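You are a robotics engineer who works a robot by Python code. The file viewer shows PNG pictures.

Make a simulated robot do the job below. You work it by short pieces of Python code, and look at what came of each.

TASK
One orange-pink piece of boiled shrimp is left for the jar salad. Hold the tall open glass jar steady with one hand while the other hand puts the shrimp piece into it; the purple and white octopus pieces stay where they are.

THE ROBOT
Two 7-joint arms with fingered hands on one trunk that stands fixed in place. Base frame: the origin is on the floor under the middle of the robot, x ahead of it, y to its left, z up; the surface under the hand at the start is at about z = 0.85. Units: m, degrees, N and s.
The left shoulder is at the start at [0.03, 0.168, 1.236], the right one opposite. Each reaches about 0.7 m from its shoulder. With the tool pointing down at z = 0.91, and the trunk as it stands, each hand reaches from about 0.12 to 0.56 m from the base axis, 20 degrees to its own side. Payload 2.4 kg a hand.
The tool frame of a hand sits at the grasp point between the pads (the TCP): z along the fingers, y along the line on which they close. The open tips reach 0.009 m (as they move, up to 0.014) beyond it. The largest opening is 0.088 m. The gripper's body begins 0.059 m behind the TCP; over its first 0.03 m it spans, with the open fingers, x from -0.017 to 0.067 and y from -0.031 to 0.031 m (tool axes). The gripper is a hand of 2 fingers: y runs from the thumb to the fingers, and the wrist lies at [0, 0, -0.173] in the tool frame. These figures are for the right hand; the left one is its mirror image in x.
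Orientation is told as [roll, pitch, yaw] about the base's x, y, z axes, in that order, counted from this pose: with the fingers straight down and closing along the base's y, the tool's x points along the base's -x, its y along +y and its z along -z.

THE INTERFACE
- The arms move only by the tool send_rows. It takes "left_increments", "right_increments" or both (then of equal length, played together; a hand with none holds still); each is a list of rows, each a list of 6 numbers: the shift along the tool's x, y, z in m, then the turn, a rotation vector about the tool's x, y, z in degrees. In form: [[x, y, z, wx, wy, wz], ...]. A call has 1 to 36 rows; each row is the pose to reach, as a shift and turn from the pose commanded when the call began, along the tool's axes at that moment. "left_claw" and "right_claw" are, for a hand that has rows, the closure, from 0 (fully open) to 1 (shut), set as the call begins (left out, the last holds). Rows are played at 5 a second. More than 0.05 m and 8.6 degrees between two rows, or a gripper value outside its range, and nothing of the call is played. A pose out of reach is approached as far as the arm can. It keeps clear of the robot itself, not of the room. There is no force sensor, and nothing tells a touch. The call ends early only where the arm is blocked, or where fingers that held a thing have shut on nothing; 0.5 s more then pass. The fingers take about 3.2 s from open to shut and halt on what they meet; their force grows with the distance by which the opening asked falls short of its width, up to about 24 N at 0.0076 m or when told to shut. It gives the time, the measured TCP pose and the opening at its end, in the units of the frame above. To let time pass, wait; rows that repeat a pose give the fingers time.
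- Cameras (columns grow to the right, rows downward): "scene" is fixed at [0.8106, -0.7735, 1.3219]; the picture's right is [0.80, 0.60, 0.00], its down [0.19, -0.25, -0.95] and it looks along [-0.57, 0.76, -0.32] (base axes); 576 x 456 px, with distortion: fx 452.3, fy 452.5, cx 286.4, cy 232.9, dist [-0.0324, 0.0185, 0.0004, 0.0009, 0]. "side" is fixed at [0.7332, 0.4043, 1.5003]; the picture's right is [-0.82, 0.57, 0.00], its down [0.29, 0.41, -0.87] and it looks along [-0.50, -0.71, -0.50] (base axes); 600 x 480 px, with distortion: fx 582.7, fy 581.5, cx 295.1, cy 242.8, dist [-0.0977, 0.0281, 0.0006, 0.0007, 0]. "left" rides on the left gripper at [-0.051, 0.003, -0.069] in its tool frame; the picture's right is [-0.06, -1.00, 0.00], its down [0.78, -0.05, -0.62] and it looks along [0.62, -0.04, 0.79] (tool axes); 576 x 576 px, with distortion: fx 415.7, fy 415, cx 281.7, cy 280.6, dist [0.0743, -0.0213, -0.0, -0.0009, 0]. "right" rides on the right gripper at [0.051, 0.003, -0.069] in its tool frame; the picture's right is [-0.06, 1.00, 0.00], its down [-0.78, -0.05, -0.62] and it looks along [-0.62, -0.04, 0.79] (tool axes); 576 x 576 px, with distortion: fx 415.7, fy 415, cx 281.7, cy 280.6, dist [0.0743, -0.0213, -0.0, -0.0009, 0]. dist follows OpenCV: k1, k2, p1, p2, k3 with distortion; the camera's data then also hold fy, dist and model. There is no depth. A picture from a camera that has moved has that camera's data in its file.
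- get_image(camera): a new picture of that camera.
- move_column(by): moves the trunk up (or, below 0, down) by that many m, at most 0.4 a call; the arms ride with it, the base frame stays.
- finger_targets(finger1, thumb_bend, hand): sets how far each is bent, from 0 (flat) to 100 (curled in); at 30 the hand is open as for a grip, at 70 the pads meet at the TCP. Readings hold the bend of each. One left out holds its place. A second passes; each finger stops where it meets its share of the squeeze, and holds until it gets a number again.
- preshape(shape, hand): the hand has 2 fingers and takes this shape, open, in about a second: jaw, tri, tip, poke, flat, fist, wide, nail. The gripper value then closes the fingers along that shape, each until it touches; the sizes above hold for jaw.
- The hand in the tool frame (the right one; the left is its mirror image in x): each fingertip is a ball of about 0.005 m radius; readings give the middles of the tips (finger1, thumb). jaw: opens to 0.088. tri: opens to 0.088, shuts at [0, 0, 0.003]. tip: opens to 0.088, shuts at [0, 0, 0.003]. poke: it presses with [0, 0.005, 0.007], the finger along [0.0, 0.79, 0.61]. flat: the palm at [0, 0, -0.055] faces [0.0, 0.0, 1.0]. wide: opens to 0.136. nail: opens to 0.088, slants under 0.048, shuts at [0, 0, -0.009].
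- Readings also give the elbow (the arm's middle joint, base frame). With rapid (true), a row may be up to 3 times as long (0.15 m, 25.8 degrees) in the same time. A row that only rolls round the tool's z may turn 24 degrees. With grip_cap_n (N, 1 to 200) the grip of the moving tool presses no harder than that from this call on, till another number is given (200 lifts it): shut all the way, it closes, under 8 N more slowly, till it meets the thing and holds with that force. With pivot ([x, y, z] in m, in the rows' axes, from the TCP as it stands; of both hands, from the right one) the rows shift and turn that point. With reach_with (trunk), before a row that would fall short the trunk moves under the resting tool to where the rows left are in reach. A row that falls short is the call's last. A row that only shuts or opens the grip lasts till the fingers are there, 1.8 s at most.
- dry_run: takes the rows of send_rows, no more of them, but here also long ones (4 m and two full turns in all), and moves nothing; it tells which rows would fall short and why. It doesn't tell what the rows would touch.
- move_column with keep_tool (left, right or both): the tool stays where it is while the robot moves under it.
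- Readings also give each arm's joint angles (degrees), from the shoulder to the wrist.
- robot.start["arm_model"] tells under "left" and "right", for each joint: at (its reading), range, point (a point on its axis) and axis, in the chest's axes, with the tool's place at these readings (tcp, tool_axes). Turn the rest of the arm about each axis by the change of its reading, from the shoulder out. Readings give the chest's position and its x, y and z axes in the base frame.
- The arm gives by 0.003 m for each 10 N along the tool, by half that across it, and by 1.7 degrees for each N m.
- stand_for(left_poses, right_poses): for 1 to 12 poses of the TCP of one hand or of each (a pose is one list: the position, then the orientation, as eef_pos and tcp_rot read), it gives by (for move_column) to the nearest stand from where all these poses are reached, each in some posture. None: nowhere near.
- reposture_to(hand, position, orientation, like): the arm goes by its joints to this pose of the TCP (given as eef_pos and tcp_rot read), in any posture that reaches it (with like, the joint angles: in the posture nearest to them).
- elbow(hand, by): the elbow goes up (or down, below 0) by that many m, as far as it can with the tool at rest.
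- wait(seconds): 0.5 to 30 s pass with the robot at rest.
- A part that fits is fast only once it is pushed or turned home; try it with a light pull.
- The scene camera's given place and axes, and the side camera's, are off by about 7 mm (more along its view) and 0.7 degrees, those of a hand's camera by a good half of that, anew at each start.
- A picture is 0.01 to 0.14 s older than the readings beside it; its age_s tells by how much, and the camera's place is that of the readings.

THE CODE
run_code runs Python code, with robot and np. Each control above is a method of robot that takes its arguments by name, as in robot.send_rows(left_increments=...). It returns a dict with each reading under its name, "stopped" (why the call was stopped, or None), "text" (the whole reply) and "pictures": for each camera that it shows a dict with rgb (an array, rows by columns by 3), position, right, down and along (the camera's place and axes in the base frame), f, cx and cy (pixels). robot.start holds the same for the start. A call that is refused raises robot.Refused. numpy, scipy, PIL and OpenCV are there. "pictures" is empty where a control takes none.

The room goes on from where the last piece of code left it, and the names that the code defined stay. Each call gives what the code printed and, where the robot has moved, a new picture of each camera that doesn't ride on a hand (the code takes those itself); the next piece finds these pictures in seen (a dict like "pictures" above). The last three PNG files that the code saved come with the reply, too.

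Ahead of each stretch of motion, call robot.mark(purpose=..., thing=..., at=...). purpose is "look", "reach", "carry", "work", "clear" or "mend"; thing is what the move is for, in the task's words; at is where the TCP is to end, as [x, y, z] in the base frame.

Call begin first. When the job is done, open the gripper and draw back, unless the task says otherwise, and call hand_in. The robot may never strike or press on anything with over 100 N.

Request:
begin()

```text
The code runs in /workdir/runs/start0.
t: 0.0
left_eef_pos: [0.3575, 0.0261, 1.2343]
left_tcp_rot: [0.1, 0.1, 0.0]
left_width: 0.088
left_shape: jaw
left_bend: [30.0, 30.0]
left_fingertips: [[0.0, 0.0488, 0.0028], [-0.0003, -0.0495, 0.0027]]
left_joint angles: [103.3, 21.2, -67.3, 95.1, -76.3, 115.2, -11.0]
left_elbow: [0.2861, 0.2415, 1.2975]
right_eef_pos: [0.304, -0.3382, 1.2483]
right_tcp_rot: [0.1, 0.3, 0.1]
right_width: 0.088
right_shape: jaw
right_bend: [30.0, 30.0]
right_fingertips: [[-0.0001, 0.0491, 0.004], [-0.0001, -0.0487, 0.0026]]
right_joint angles: [146.2, 74.7, -113.1, 101.9, -70.0, 115.5, 118.9]
right_elbow: [0.0973, -0.4228, 1.3054]
trunk travel left (down, up): [-0.465, 0.385]
chest position: [0.0142, -0.0026, 1.2358]
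chest axes: [[0.9991, -0.0002, -0.0428], [0.0002, 1.0, 0.0013], [0.0428, -0.0013, 0.9991]]
at 0 s; pictures: scene, side
```

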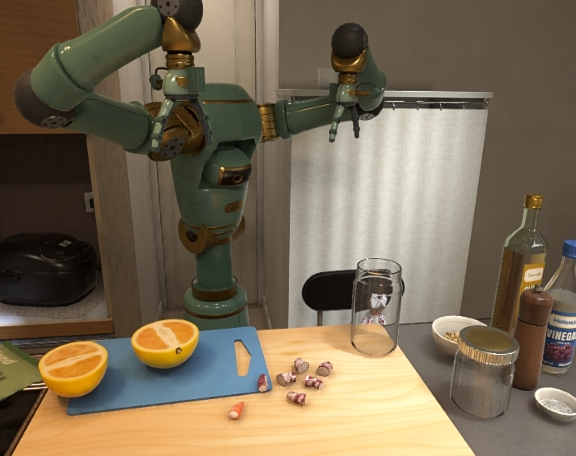

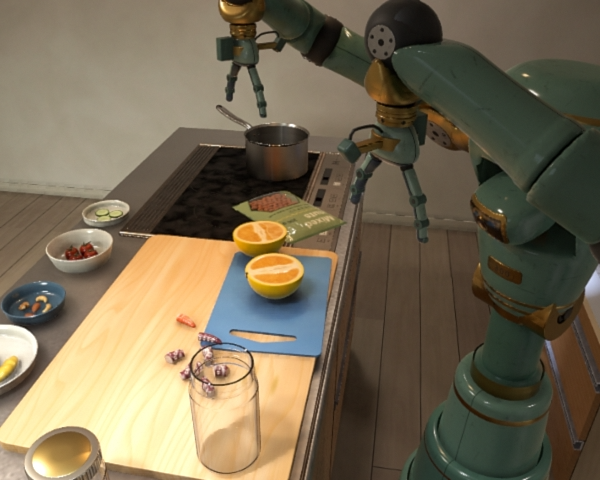

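```python
import cv2, json
from PIL import Image
print(robot.start.keys())
for k,v in robot.start.items():
    if k not in('pictures','text'): print(k,v)
P={}
for c in ['scene','side','left','right']:
    r=robot.get_image(camera=c)
    P[c]=r['pictures'][c]
    print(c,{k:v for k,v in P[c].items() if k!='rgb'})
def save(p,name,box=None,s=2):
    im=Image.fromarray(np.asarray(p['rgb']).astype(np.uint8))
    if box: im=im.crop(box)
    im=im.resize((int(im.width*s),int(im.height*s)),Image.BICUBIC); im.save(name)
save(P['left'],'left.png',s=1.5);save(P['right'],'right.png',s=1.5)
save(P['scene'],'scene.png',(200,240,440,440),5)
```

```text
dict_keys(['stopped', 'text', 't', 'left_eef_pos', 'left_tcp_rot', 'left_width', 'left_shape', 'left_bend', 'left_fingertips', 'left_joint angles', 'left_elbow', 'right_eef_pos', 'right_tcp_rot', 'right_width', 'right_shape', 'right_bend', 'right_fingertips', 'right_joint angles', 'right_elbow', 'trunk travel left (down, up)', 'chest position', 'chest axes', 'pictures', 'arm_model'])
stopped None
t 0.0
left_eef_pos [0.3575, 0.0261, 1.2343]
left_tcp_rot [0.1, 0.1, 0.0]
left_width 0.088
left_shape jaw
left_bend [30.0, 30.0]
left_fingertips [[0.0, 0.0488, 0.0028], [-0.0003, -0.0495, 0.0027]]
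left_joint angles [103.3, 21.2, -67.3, 95.1, -76.3, 115.2, -11.0]
left_elbow [0.2861, 0.2415, 1.2975]
right_eef_pos [0.304, -0.3382, 1.2483]
right_tcp_rot [0.1, 0.3, 0.1]
right_width 0.088
right_shape jaw
right_bend [30.0, 30.0]
right_fingertips [[-0.0001, 0.0491, 0.004], [-0.0001, -0.0487, 0.0026]]
right_joint angles [146.2, 74.7, -113.1, 101.9, -70.0, 115.5, 118.9]
right_elbow [0.0973, -0.4228, 1.3054]
trunk travel left (down, up) [-0.465, 0.385]
chest position [0.0142, -0.0026, 1.2358]
chest axes [[0.9991, -0.0002, -0.0428], [0.0002, 1.0, 0.0013], [0.0428, -0.0013, 0.9991]]
arm_model {'left': {'at': [103.31, 21.24, -67.25, 95.07, -76.26, 115.18, -11.04], 'range': [[-66.0, 170.0], [-23.0, 147.0], [-147.0, 147.0], [2.0, 144.0], [-164.0, 164.0], [-115.0, 115.0], [-172.0, 172.0]], 'point': [[0.0162, 0.1053, 0.0002], [0.0162, 0.1694, 0.0001], [0.0898, 0.1988, 0.0177], [0.2678, 0.2438, 0.0712], [0.3054, 0.1807, 0.1129], [0.3315, 0.0301, 0.1866], [0.3339, 0.03, 0.1317]], 'axis': [[-0.0001, -1.0, 0.0013], [-0.2332, 0.0012, 0.9724], [-0.9064, -0.3624, -0.2169], [0.3513, -0.3615, -0.8637], [-0.1536, 0.8877, -0.434], [0.9806, 0.1911, 0.0438], [-0.0449, 0.0014, 0.999]], 'slides': [False, False, False, False, False, False, False], 'tcp': [0.3392, 0.0298, 0.0137], 'tool_axes': [[-0.999, 0.0003, -0.0449], [0.0004, 1.0, -0.0014], [0.0449, -0.0014, -0.999]]}, 'right': {'at': [146.16, 74.66, -113.07, 101.91, -70.05, 115.47, 118.94], 'range': [[-66.0, 170.0], [-23.0, 147.0], [-147.0, 147.0], [2.0, 144.0], [-164.0, 164.0], [-115.0, 115.0], [-172.0, 172.0]], 'point': [[0.0162, -0.1022, 0.0004], [0.0162, -0.1663, 0.0005], [0.0281, -0.2445, 0.0185], [0.0783, -0.4203, 0.0747], [0.1484, -0.4098, 0.1206], [0.2791, -0.3355, 0.1994], [0.2816, -0.3356, 0.1445]], 'axis': [[-0.0001, -1.0, 0.0013],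 [0.8323, -0.0007, -0.5543], [0.1465, -0.9641, 0.2214], [-0.5564, 0.1047, 0.8243], [0.77, 0.4377, 0.4641], [-0.4834, 0.8751, -0.0234], [0.0448, -0.002, -0.999]], 'slides': [False, False, False, False, False, False, False], 'tcp': [0.2868, -0.3359, 0.0265], 'tool_axes': [[-0.999, -0.0001, -0.0448], [0.0, 1.0, -0.002], [0.0448, -0.002, -0.999]]}}
scene {'position': array([ 0.8106, -0.7735,  1.3219]), 'right': array([0.8008, 0.599 , 0.    ]), 'down': array([ 0.1888, -0.2524, -0.949 ]), 'along': array([-0.5684,  0.7599, -0.3153]), 'f': 452.3, 'cx': 286.4, 'cy': 232.9, 'fy': 452.5, 'dist': array([-0.0324,  0.0185,  0.0004,  0.0009,  0.    ]), 'model': 'radial', 'age_s': 0.049}
side {'position': array([0.7332, 0.4043, 1.5003]), 'right': array([-0.8192,  0.5735,  0.    ]), 'down': array([ 0.2875,  0.4107, -0.8653]), 'along': array([-0.4962, -0.7089, -0.5013]), 'f': 582.7, 'cx': 295.1, 'cy': 242.8, 'fy': 581.5, 'dist': array([-0.0977,  0.0281,  0.0006,  0.0007,  0.    ]), 'model': 'radial', 'age_s': 0.035}
left {'position': array([0.4085, 0.0304, 1.3034]), 'right': array([ 0.0613, -0.9981, -0.0022]), 'down': array([-0.7831, -0.0494,  0.6199]), 'along': array([-0.6189, -0.0363, -0.7846]), 'f': 415.7, 'cx': 281.7, 'cy': 280.6, 'fy': 415.0, 'dist': array([ 0.0743, -0.0213, -0.    , -0.0009,  0.    ]), 'model': 'radial', 'age_s': 0.028}
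right {'position': array([ 0.2549, -0.3372,  1.317 ]), 'right': array([6.210e-02, 9.981e-01, 5.000e-04]), 'down': array([ 0.7854, -0.0492,  0.617 ]), 'along': array([ 0.6158, -0.0379, -0.787 ]), 'f': 415.7, 'cx': 281.7, 'cy': 280.6, 'fy': 415.0, 'dist': array([ 0.0743, -0.0213, -0.    , -0.0009,  0.    ]), 'model': 'radial', 'age_s': 0.022}
at 0 s; pictures: left.png, right.png, scene.png
```

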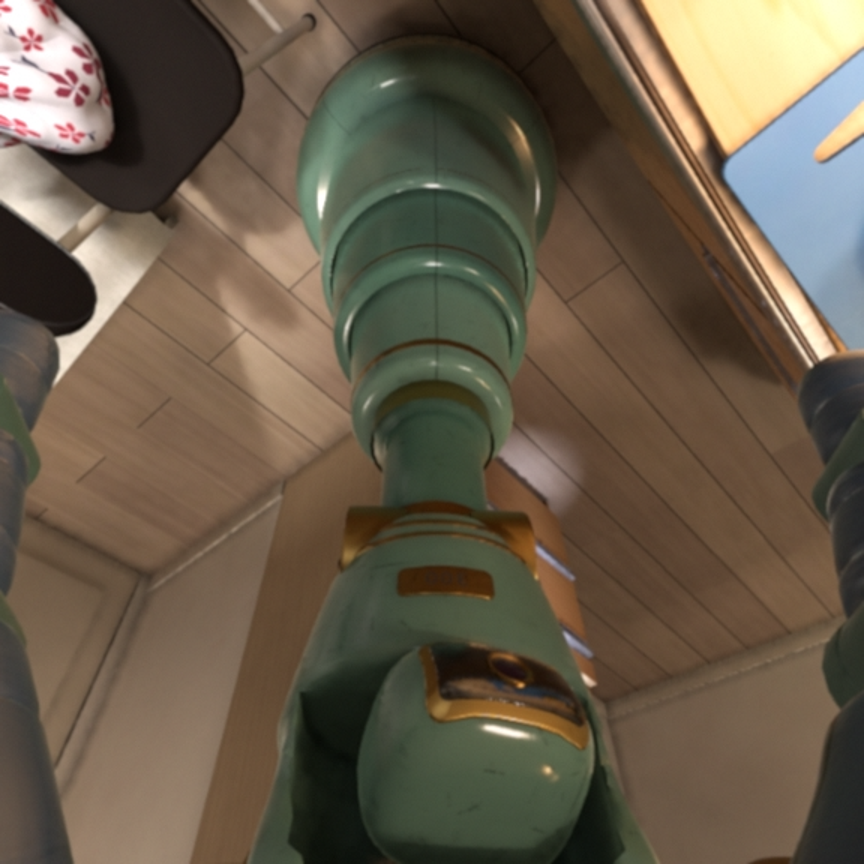

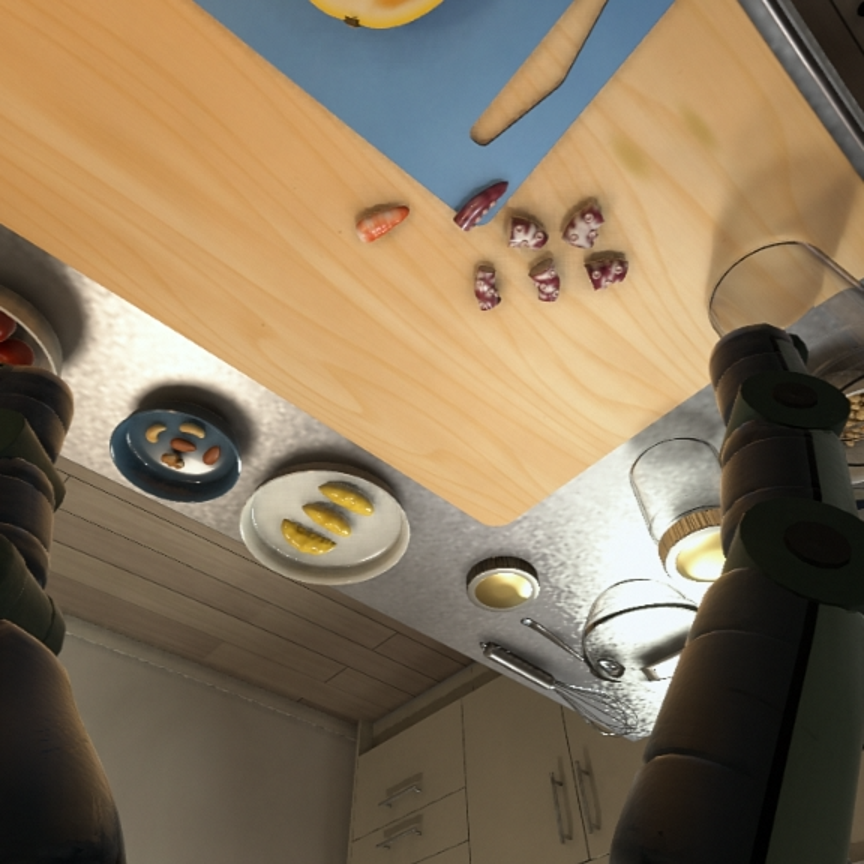

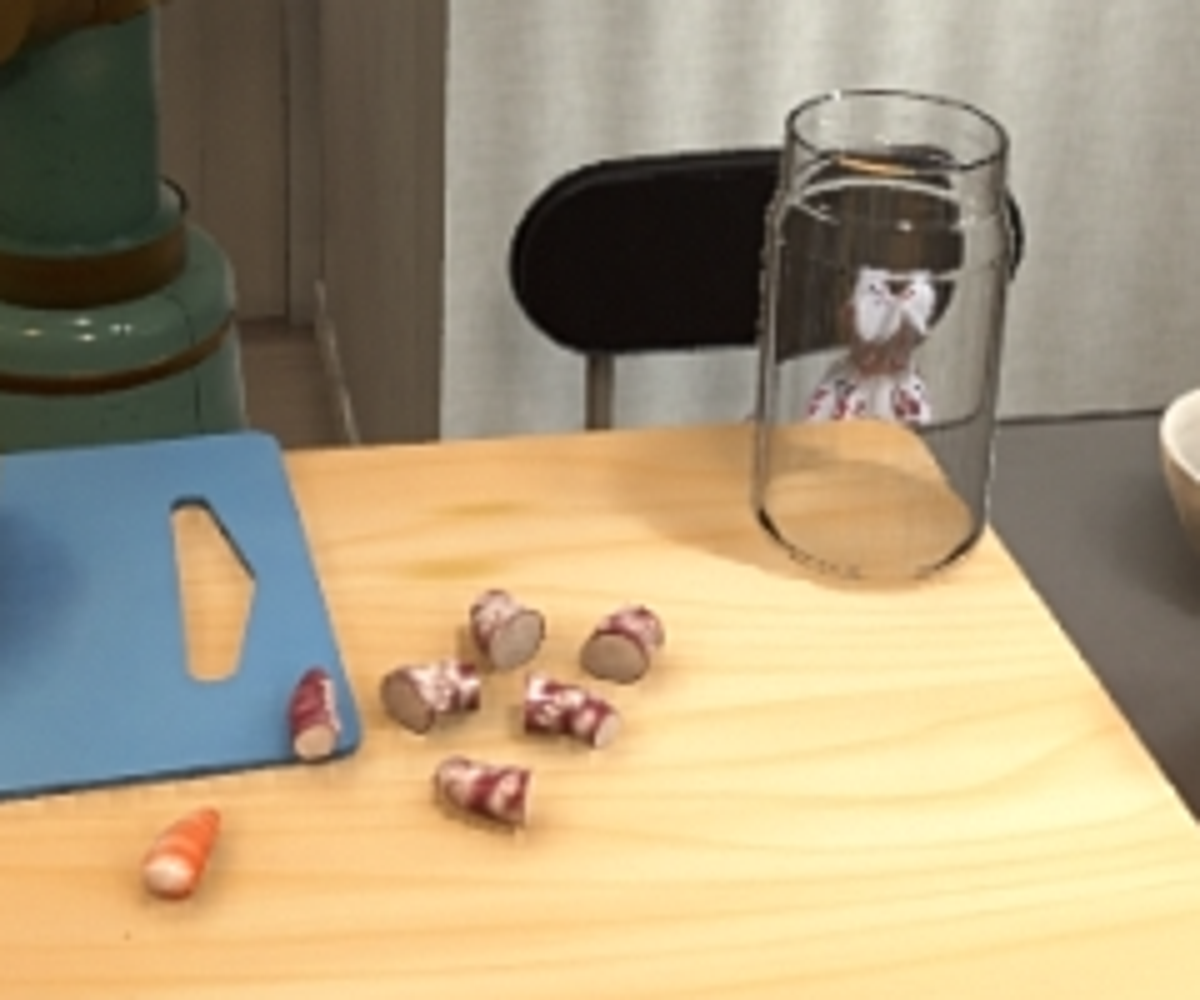

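```python
save(P['side'],'side.png',(140,290,340,480),6)
save(P['right'],'right.png',(220,100,576,260),4)
save(P['scene'],'scene.png',(300,170,576,456),4)
```

```text
at 0 s; pictures: side.png, right.png, scene.png
```

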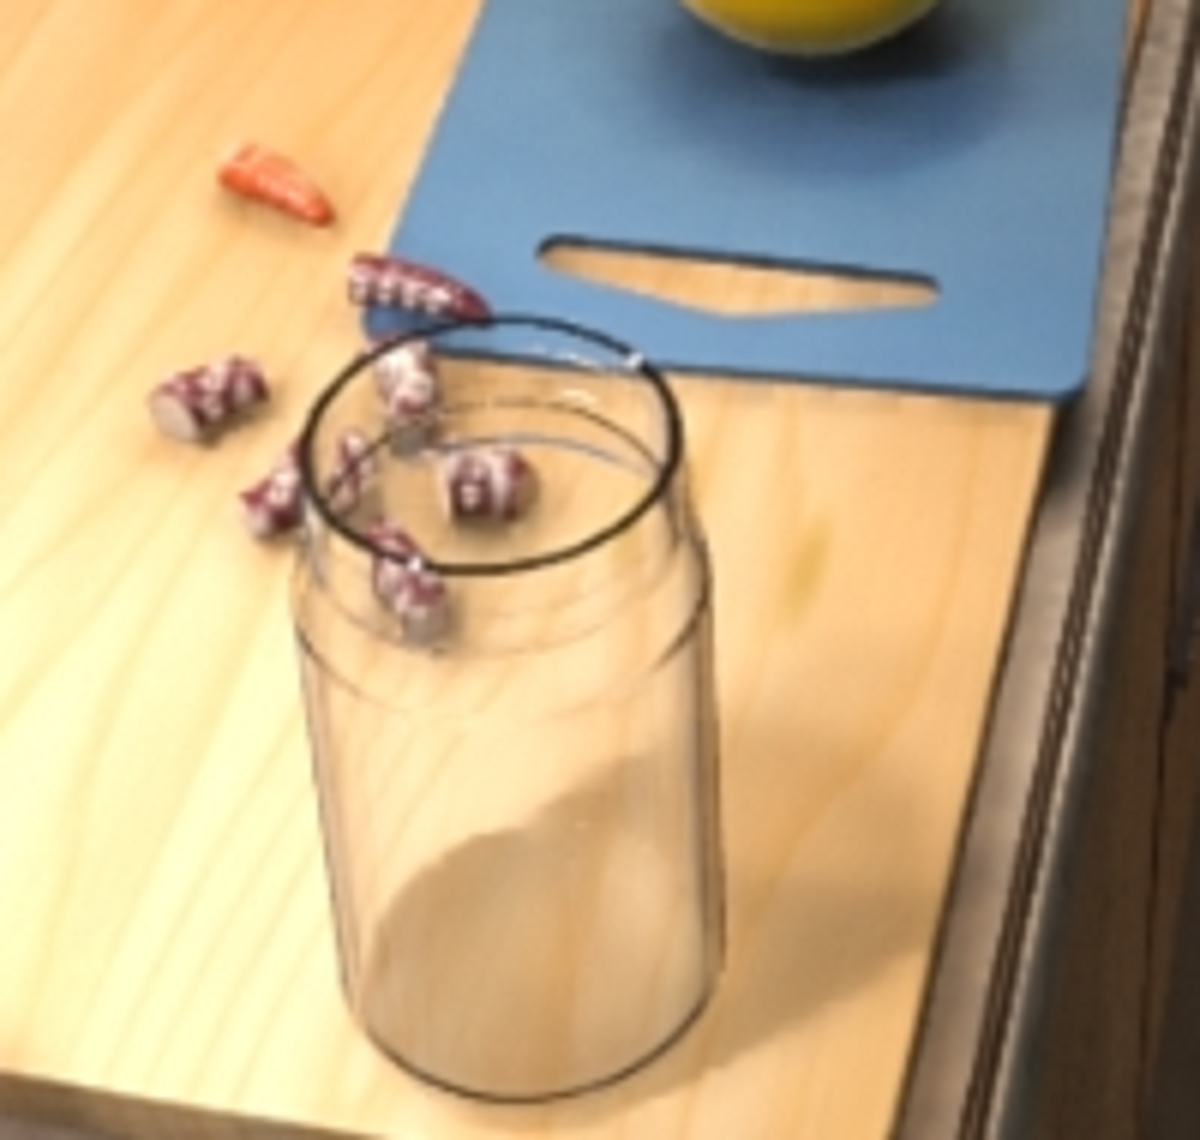

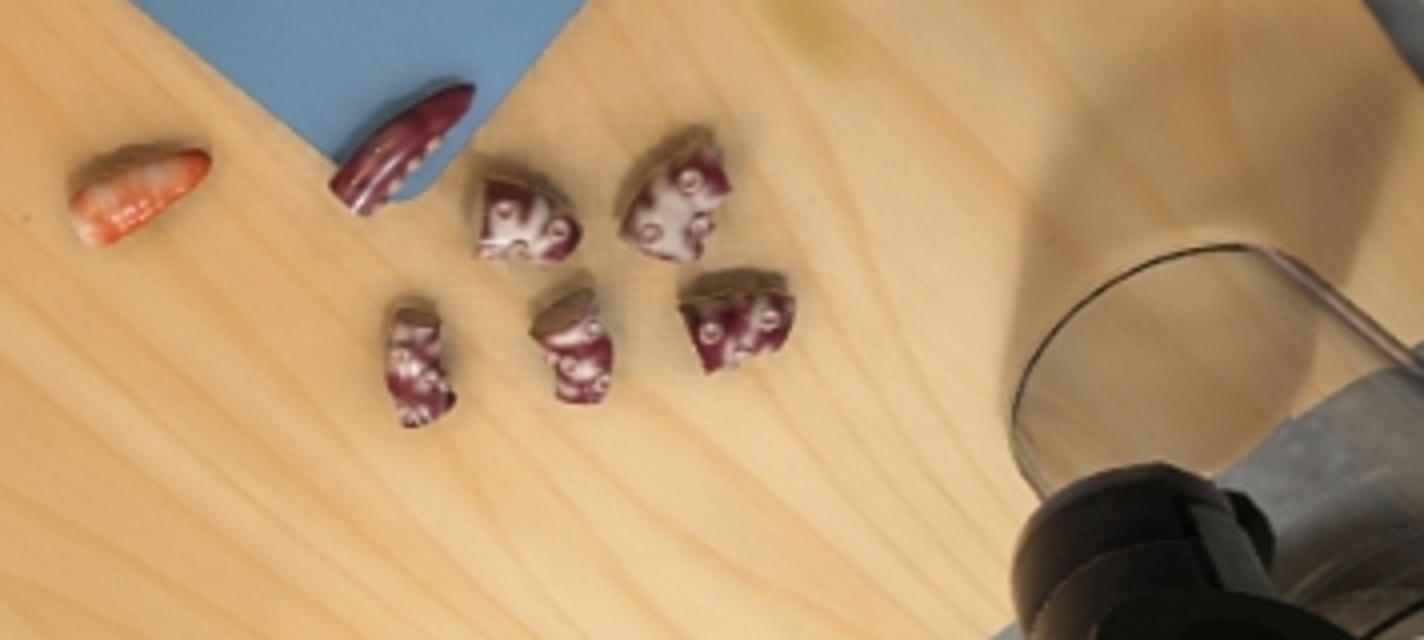

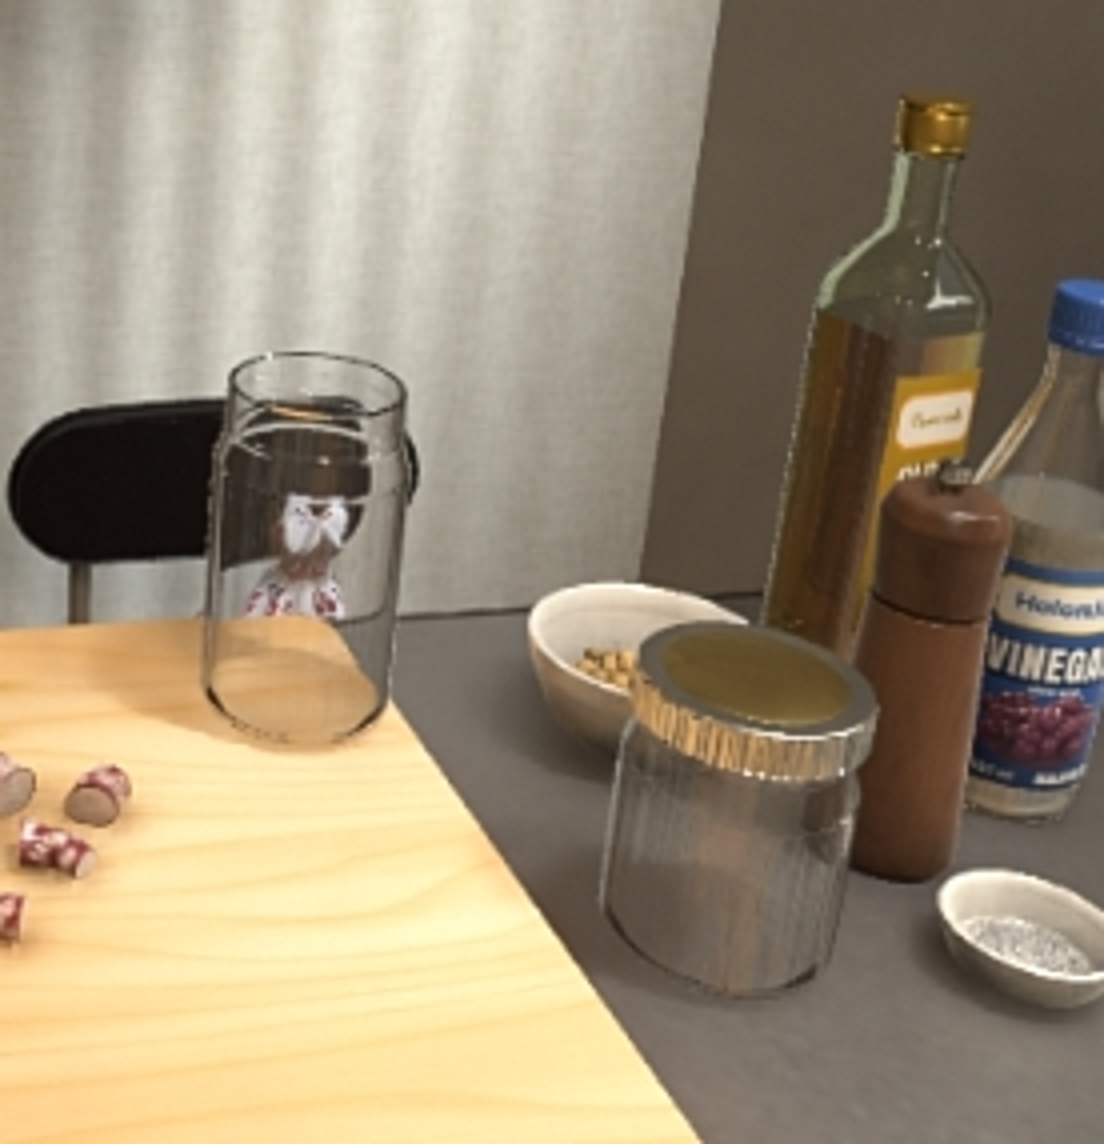

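```python
from scipy.spatial.transform import Rotation as Rot
from scipy.optimize import least_squares
def K(p): return np.array([[p['f'],0,p['cx']],[0,p.get('fy',p['f']),p['cy']],[0,0,1.]])
def Rc(p):
    R=np.array([p['right'],p['down'],p['along']],float); u,s,vt=np.linalg.svd(R); return u@vt
def ray(p,uv):
    x=cv2.undistortPoints(np.array([[uv]],float),K(p),np.array(p['dist'],float))[0,0]
    d=Rc(p).T@np.array([x[0],x[1],1]); return np.array(p['position'],float),d/np.linalg.norm(d)
def proj(p,X):
    X=np.atleast_2d(X).astype(float)
    Xc=(X-p['position'])@Rc(p).T
    return cv2.projectPoints(Xc,np.zeros(3),np.zeros(3),K(p),np.array(p['dist'],float))[0][:,0]
def tri(obs):
    A=np.zeros((3,3));b=np.zeros(3)
    for p,uv in obs:
        o,d=ray(p,uv);M=np.eye(3)-np.outer(d,d);A+=M;b+=M@o
    X=np.linalg.solve(A,b)
    return X,[np.round(proj(p,X)[0]-uv,1) for p,uv in obs]
def onz(p,uv,z):
    o,d=ray(p,uv); return o+d*(z-o[2])/d[2]
sc=lambda x,y:(200+x/5-.5,240+y/5-.5)
sd=lambda x,y:(140+x/6-.5,290+y/6-.5)
rt=lambda x,y:(220+x/4-.5,100+y/4-.5)
pts={
'shrimp':(sc(182,855),sd(272,184),rt(135,195)),
'shrimptip':(sc(212,815),sd(330,215),rt(209,158)),
'octA':(sc(314,716),sd(415,288),rt(400,148)),
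'octB':(sc(430,695),sd(407,382),rt(525,222)),
'octC':(sc(506,630),sd(487,482),rt(675,203)),
'octD':(sc(484,790),sd(208,398),rt(417,368)),
'octE':(sc(570,710),None,rt(575,350)),
'octF':(sc(622,645),sd(405,585),rt(738,326)),
'rim':(sc(896,131),sd(491,444),None),
}
for k,v in pts.items():
    obs=[(P[c],uv) for c,uv in zip(['scene','side','right'],v) if uv]
    X,e=tri(obs); print(k,X.round(4),e)
    if len(obs)==3:
        print('   ',tri(obs[:2])[0].round(4),tri(obs[1:])[0].round(4),tri(obs[::2])[0].round(4))
```

```text
shrimp [ 0.4226 -0.3797  0.8649] [array([-0.1, -0.5]), array([0.3, 0.6]), array([-0.9,  0.7])]
    [ 0.4231 -0.3805  0.8653] [ 0.4224 -0.3791  0.8661] [ 0.4224 -0.3789  0.8634]
shrimptip [ 0.4147 -0.3587  0.8625] [array([-0.5, -0.9]), array([0.1, 0.9]), array([-0.9,  0.7])]
    [ 0.4153 -0.3596  0.8629] [ 0.414  -0.3581  0.8645] [ 0.4148 -0.3578  0.8603]
octA [ 0.4131 -0.3078  0.8681] [array([-0.4, -1.3]), array([0. , 1.3]), array([-1.5,  0.6])]
    [ 0.4136 -0.3093  0.8682] [ 0.4124 -0.3069  0.8709] [ 0.4133 -0.3064  0.8652]
octB [ 0.4347 -0.2741  0.8672] [array([-0.2, -2. ]), array([-0.7,  1.7]), array([-2.1, -0.5])]
    [ 0.4343 -0.2761  0.8665] [ 0.4338 -0.2725  0.8715] [ 0.4357 -0.2725  0.8638]
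octC [ 0.4338 -0.2308  0.8651] [array([-0.6, -0.6]), array([-0.6,  0.7]), array([-0. , -0.1])]
    [ 0.4337 -0.2308  0.8651] [ 0.433  -0.2308  0.8663] [ 0.4345 -0.2303  0.8638]
octD [ 0.4784 -0.3027  0.8655] [array([ 0.6, -0.3]), array([0.7, 0.2]), array([-1.3,  0.4])]
    [ 0.4787 -0.3041  0.8656] [ 0.4787 -0.3019  0.8663] [ 0.4778 -0.3019  0.8646]
octE [ 0.4764 -0.2546  0.8643] [array([-0.3,  0.2]), array([0.4, 0.3])]
octF [ 0.4697 -0.2103  0.864 ] [array([ 0.4, -1.3]), array([-1. ,  0.7]), array([-1.2, -1.7])]
    [ 0.4684 -0.2114  0.8626] [ 0.4696 -0.209   0.8668] [ 0.4708 -0.2102  0.8631]
rim [ 0.4993 -0.0879  1.0176] [array([-0.4, -0.4]), array([-0.5,  0.6])]
at 0 s; pictures: none, as the robot has not moved
```

```python
def circ(c,r,n=90):
    a=np.linspace(0,2*np.pi,n); return np.c_[c[0]+r*np.cos(a),c[1]+r*np.sin(a),np.full(n,c[2])]
def overlay(p,curves,name,box,s,pts=[]):
    im=np.array(Image.fromarray(np.asarray(p['rgb']).astype(np.uint8)).crop(box).resize((int((box[2]-box[0])*s),int((box[3]-box[1])*s)),Image.BICUBIC))
    for c in curves:
        uv=(proj(p,c)+.5-np.array(box[:2]))*s
        cv2.polylines(im,[uv.round().astype(np.int32)],False,(0,255,0),1,cv2.LINE_AA)
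    for q in pts:
        uv=(proj(p,q)[0]+.5-np.array(box[:2]))*s
        cv2.drawMarker(im,tuple(int(round(t)) for t in uv),(0,0,255),cv2.MARKER_CROSS,14,1)
    Image.fromarray(im).save(name)
rim_obs=[('scene',sc(*q)) for q in [(787,122),(820,96),(880,91),(950,101),(990,120),(1005,143),(985,162),(940,168),(850,160),(805,143)]]+[('side',sd(*q)) for q in [(303,462),(330,392),(400,342),(520,316),(600,337),(660,382),(678,432),(650,497),(570,553),(470,571),(390,557),(330,517)]]
def cdist(p,uv,c,r):
    u=proj(p,circ(c,r,1000)); return np.min(np.linalg.norm(u-uv,axis=1))
f=least_squares(lambda x:[cdist(P[c],uv,x[:3],x[3]) for c,uv in rim_obs],[.4993,-.0879,1.0176,.038],diff_step=1e-4);print('rim',f.x,np.round(f.fun,2))
rim=f.x
for z in (0.855,0.86):
    b=np.array([onz(P['side'],sd(*q),z) for q in [(365,1033),(420,1080),(510,1102),(600,1085),(680,1035),(712,990)]]+[onz(P['right'],rt(*q),z) for q in [(1013,420),(1040,350),(1100,292),(1170,255),(1240,245)]]+[onz(P['scene'],sc(*q),z) for q in [(762,518),(790,553),(850,577),(930,571),(975,540)]])
    g=least_squares(lambda x:np.linalg.norm(b[:,:2]-x[:2],axis=1)-x[2],[.5,-.09,.04]);print(z,g.x,np.round(g.fun,4))
cs=[circ(rim[:3],rim[3])]+[circ([rim[0],rim[1],z],0.0425) for z in (0.865,0.92,0.98)]
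overlay(P['scene'],cs,'scene.png',(330,245,420,370),8)
overlay(P['side'],cs,'side.png',(170,330,280,480),7)
# blue board corners etc
sc0=lambda x,y:(300+x/4-.5,170+y/4-.5)
print('blue corner',tri([(P['scene'],sc(352,745)),(P['side'],sd(368,330)),(P['right'],rt(408,198))]))
print('slot end',tri([(P['scene'],sc(212,682)),(P['side'],sd(537,253)),(P['right'],(478/1.5-.5,143/1.5-.5))]))
print('lid jar',tri([(P['scene'],sc0(755,677)),(P['side'],(63,455))]))
for n,q,z in [('bowl',sc0(640,635),.88),('oil',sc0(820,700),.835),('mill',sc0(900,860),.835),('vin',sc0(1020,795),.835),('boardcorner',sc0(325,617),.857)]:
    print(n,onz(P['scene'],q,z).round(3))
for q in [(313,358),(289,479)]: print('board edge',onz(P['side'],q,.857).round(3))
for q in [(274,267),(259,231)]: print('orange',onz(P['side'],q,.91).round(3))
```

```text
rim [ 0.49850162 -0.08863209  1.01860844  0.03777976] [0.9  0.62 0.73 0.54 0.4  0.99 1.04 0.04 0.56 0.68 0.05 0.1  0.02 0.81
 0.21 0.3  0.48 0.07 0.07 0.07 0.2  0.51]
0.855 [ 0.49896311 -0.08563588  0.03578813] [ 0.0056  0.0005 -0.0037 -0.0049 -0.0013  0.0027  0.0011 -0.0032 -0.004
 -0.0004  0.0043  0.0035 -0.0002 -0.0015 -0.0023  0.0037]
0.86 [ 0.49957086 -0.08675184  0.03845364] [ 0.0027 -0.0001 -0.0021 -0.0028 -0.0005  0.0019 -0.0015 -0.0037 -0.0034
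 -0.0001  0.0036  0.0013  0.0016  0.0023 -0.0002  0.0011]
blue corner (array([ 0.42867309, -0.30584512,  0.86245141]), [array([ 0.4, -1. ]), array([0.5, 0.8]), array([-2. ,  0.4])])
slot end (array([ 0.37246465, -0.30908078,  0.86296795]), [array([ 0.7, -0.7]), array([0.4, 0.5]), array([-2. ,  0.1])])
lid jar (array([ 0.69871974, -0.11575264,  0.9565103 ]), [array([-0.1, -0. ]), array([-0.1,  0.1])])
bowl [0.622 0.029 0.88 ]
oil [0.693 0.1   0.835]
mill [ 0.75  -0.013  0.835]
vin [0.784 0.07  0.835]
boardcorner [ 0.477 -0.007  0.857]
board edge [ 0.29  -0.178  0.857]
board edge [ 0.457 -0.005  0.857]
orange [ 0.234 -0.378  0.91 ]
orange [ 0.183 -0.514  0.91 ]
at 0 s; pictures: scene.png, side.png
```

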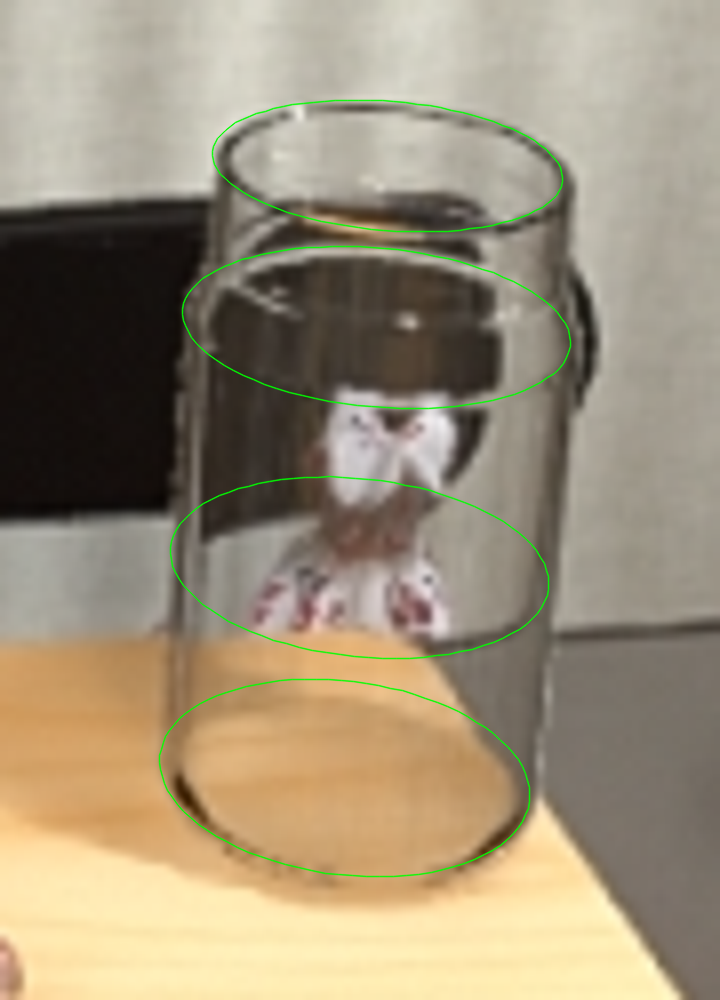

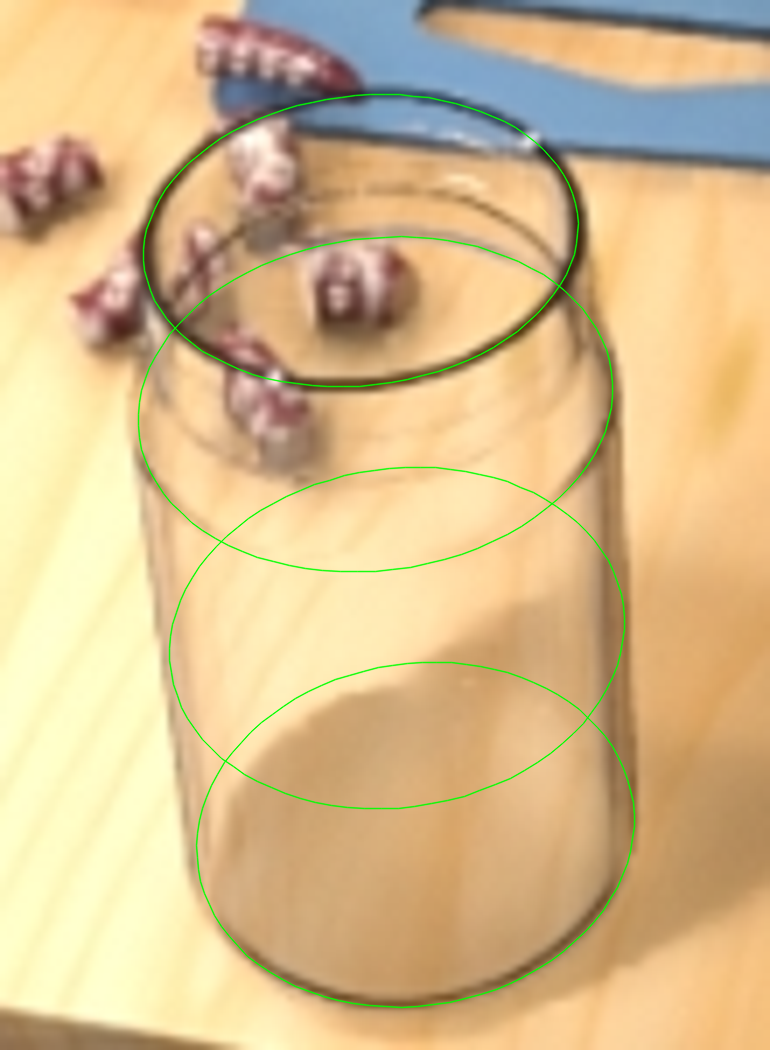

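```python
save(P['side'],'side.png',(320,80,470,260),6)
save(P['scene'],'scene.png',(130,30,240,180),7)
save(P['scene'],'scene2.png',(300,20,400,160),7)
```

```text
at 0 s; pictures: side.png, scene.png, scene2.png
```

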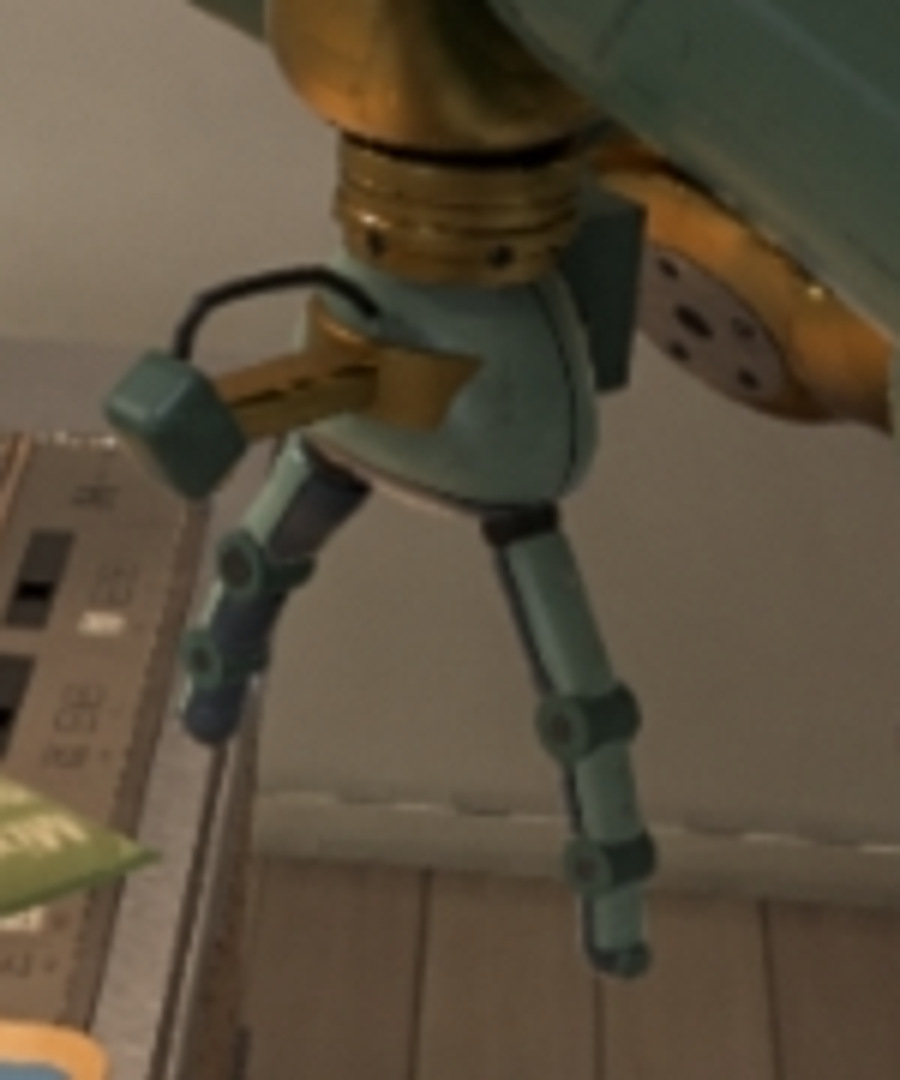

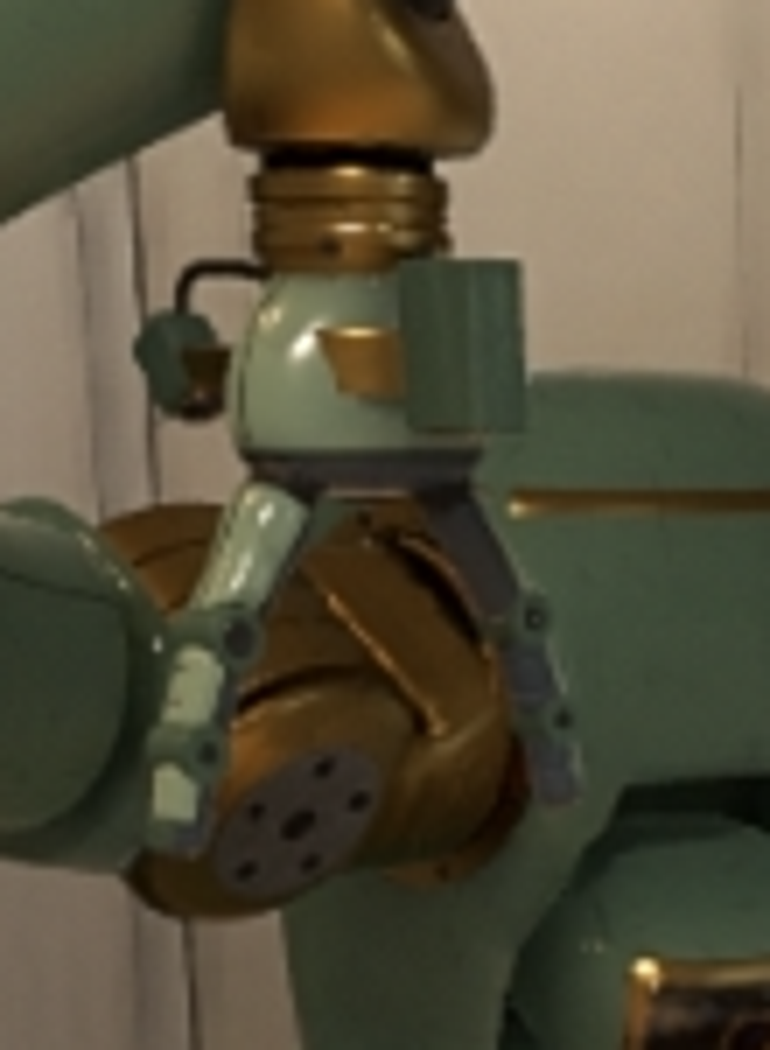

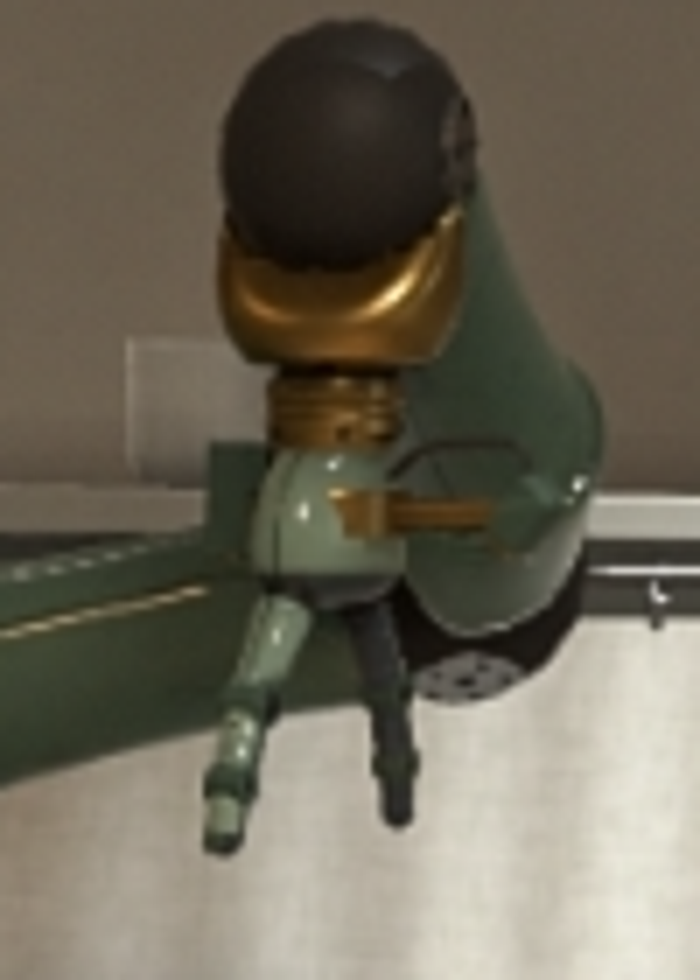

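```python
from scipy.spatial.transform import Slerp
R0=np.diag([-1.,1,-1])
def Rof(rpy): return Rot.from_euler('xyz',rpy,degrees=True).as_matrix()@R0
def rpy(R): return Rot.from_matrix(R@R0.T).as_euler('xyz',degrees=True)
S=robot.start
cmd={h:(np.array(S[h+'_eef_pos']),Rof(S[h+'_tcp_rot'])) for h in('left','right')}
def intool(p,uv,pose):
    o,d=ray(p,uv);t,R=pose;o=R.T@(o-t);d=R.T@d;return o-d*o[0]/d[0]
for q in [(520,525),(587,717),(608,865),(617,955),(335,465),(265,563),(226,655),(212,718)]:
    print(intool(P['side'],(320+q[0]/6-.5,80+q[1]/6-.5),cmd['left']).round(4))
for q in [(283,487),(212,630),(186,748),(180,830),(440,487),(520,615),(545,715),(555,785)]:
    print(intool(P['scene'],(130+q[0]/7-.5,30+q[1]/7-.5),cmd['right']).round(4))
for h in ('left','right'):
    t,R=cmd[h]; tips=np.array(S[h+'_fingertips'])@R.T+t
    print(h,'scene',proj(P['scene'],tips).round(1),'side',proj(P['side'],tips).round(1))
print('seen left tips side',[(320+q[0]/6-.5,80+q[1]/6-.5) for q in [(617,955),(212,718)]],'scene',[(300+q[0]/7-.5,20+q[1]/7-.5) for q in [(397,810),(221,838)]])
print('seen right tips scene',[(130+q[0]/7-.5,30+q[1]/7-.5) for q in [(555,785),(180,830)]])
for q in [(70,205),(95,245),(209,158),(125,168),(150,220)]: print(q,onz(P['right'],rt(*q),.865).round(4))
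JAR=np.array([.4995,-.0875])
RL=Rof([0,-78,-45]); gL=np.r_[JAR,.935]-RL[:,2]*.010
print(RL.round(2),gL)
print(robot.stand_for(left_poses=[list(gL)+[0,-78,-45],list(gL-.1*RL[:,2])+[0,-78,-45]],right_poses=[[.4226,-.3797,.87,0,0,111],[.4995,-.0875,1.06,0,0,111],[.4995,-.0875,.99,0,0,111]])['text'])
def torows(h,poses):
    t,R=cmd[h]
    return [list(map(float,np.r_[R.T@(p-t),Rot.from_matrix(R.T@Q).as_rotvec(degrees=True)])) for p,Q in poses]
print(robot.dry_run(left_increments=torows('left',[(gL-.11*RL[:,2],RL),(gL,RL)]))['text'])
for yaw in (111,-69):
    Q=Rof([0,0,yaw])
    print(yaw,robot.dry_run(right_increments=torows('right',[(np.array(p),Q) for p in [[.4226,-.3797,.95],[.4226,-.3797,.87],[.43,-.36,1.03]]]))['text'])
```

```text
[ 0.      0.0233 -0.055 ]
[ 0.      0.0415 -0.0289]
[ 0.      0.0493 -0.006 ]
[0.     0.0534 0.0085]
[ 0.     -0.0194 -0.0511]
[ 0.     -0.0352 -0.0279]
[ 0.     -0.044  -0.0072]
[ 0.     -0.0468  0.0062]
[ 0.     -0.0215 -0.0535]
[ 0.     -0.0411 -0.0278]
[ 0.     -0.0494 -0.0063]
[ 0.     -0.0524  0.0089]
[ 0.      0.0186 -0.0523]
[ 0.      0.0388 -0.0258]
[ 0.      0.0446 -0.0046]
[0.     0.0465 0.0104]
left scene [[356.9 129.1]
 [332.2 133.1]] side [[419.5 231.6]
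 [353.1 195.4]]
right scene [[209.9 137.2]
 [157.1 143. ]] side [[263.1 113.2]
 [229.5  97. ]]
seen left tips side [(422.3333333333333, 238.66666666666666), (354.8333333333333, 199.16666666666669)] scene [(356.2142857142857, 135.21428571428572), (331.07142857142856, 139.21428571428572)]
seen right tips scene [(208.78571428571428, 141.64285714285714), (155.21428571428572, 148.07142857142856)]
(70, 205) [ 0.4237 -0.3968  0.865 ]
(95, 245) [ 0.4353 -0.3913  0.865 ]
(209, 158) [ 0.4131 -0.3576  0.865 ]
(125, 168) [ 0.4144 -0.3805  0.865 ]
(150, 220) [ 0.4291 -0.3752  0.865 ]
[[-0.15  0.71  0.69]
 [ 0.15  0.71 -0.69]
 [-0.98  0.   -0.21]] [ 0.49258345 -0.08058345  0.93707912]
by: -0.1
every row is in reach
left fingertips at the last pose, as now bent (base frame): [[0.528, -0.047, 0.937], [0.458, -0.117, 0.937]]
111 every row is in reach
right fingertips at the last pose, as now bent (base frame): [[0.385, -0.378, 1.027], [0.477, -0.343, 1.029]]
-69 every row is in reach
right fingertips at the last pose, as now bent (base frame): [[0.477, -0.343, 1.028], [0.385, -0.378, 1.028]]
at 0 s; pictures: scene, side
```

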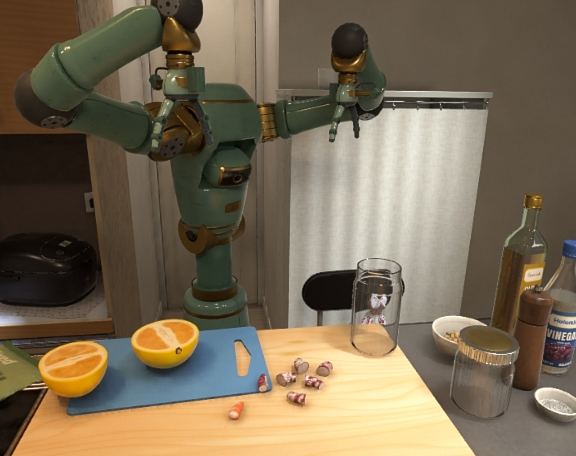

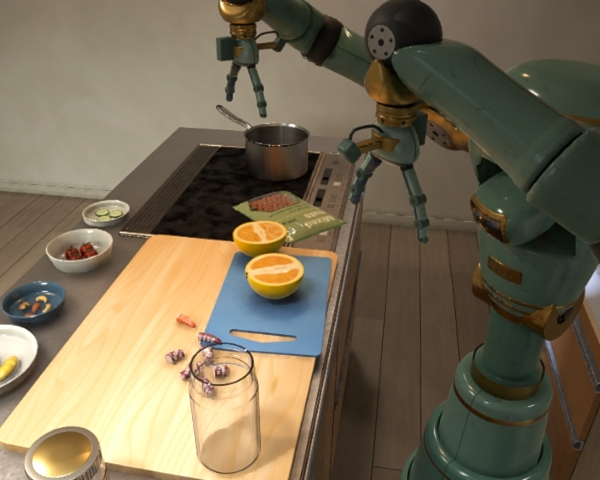

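```python
def toolpts(h,pts):
    t,R=cmd[h]; return np.array(pts)@R.T+t
for c,h,box,s,n in [('side','right',(200,0,300,130),8,'a.png'),('side','left',(320,0,470,260),4,'b.png'),('scene','left',(300,15,400,150),7,'c.png')]:
    overlay(P[c],[],n,box,s,pts=list(toolpts(h,S[h+'_fingertips']+[[0,0,-.173],[0,0,-.055],[.051 if h=='right' else -.051,.003,-.069]])))
print(proj(P['right'],toolpts('right',S['right_fingertips']))*1.5,proj(P['left'],toolpts('left',S['left_fingertips']))*1.5)
```

```text
[[802.88197691 356.80657771]
 [ 87.30458865 400.06981702]] [[ 72.4851081  370.92812613]
 [782.22196339 405.32239965]]
at 0 s; pictures: a.png, b.png, c.png
```

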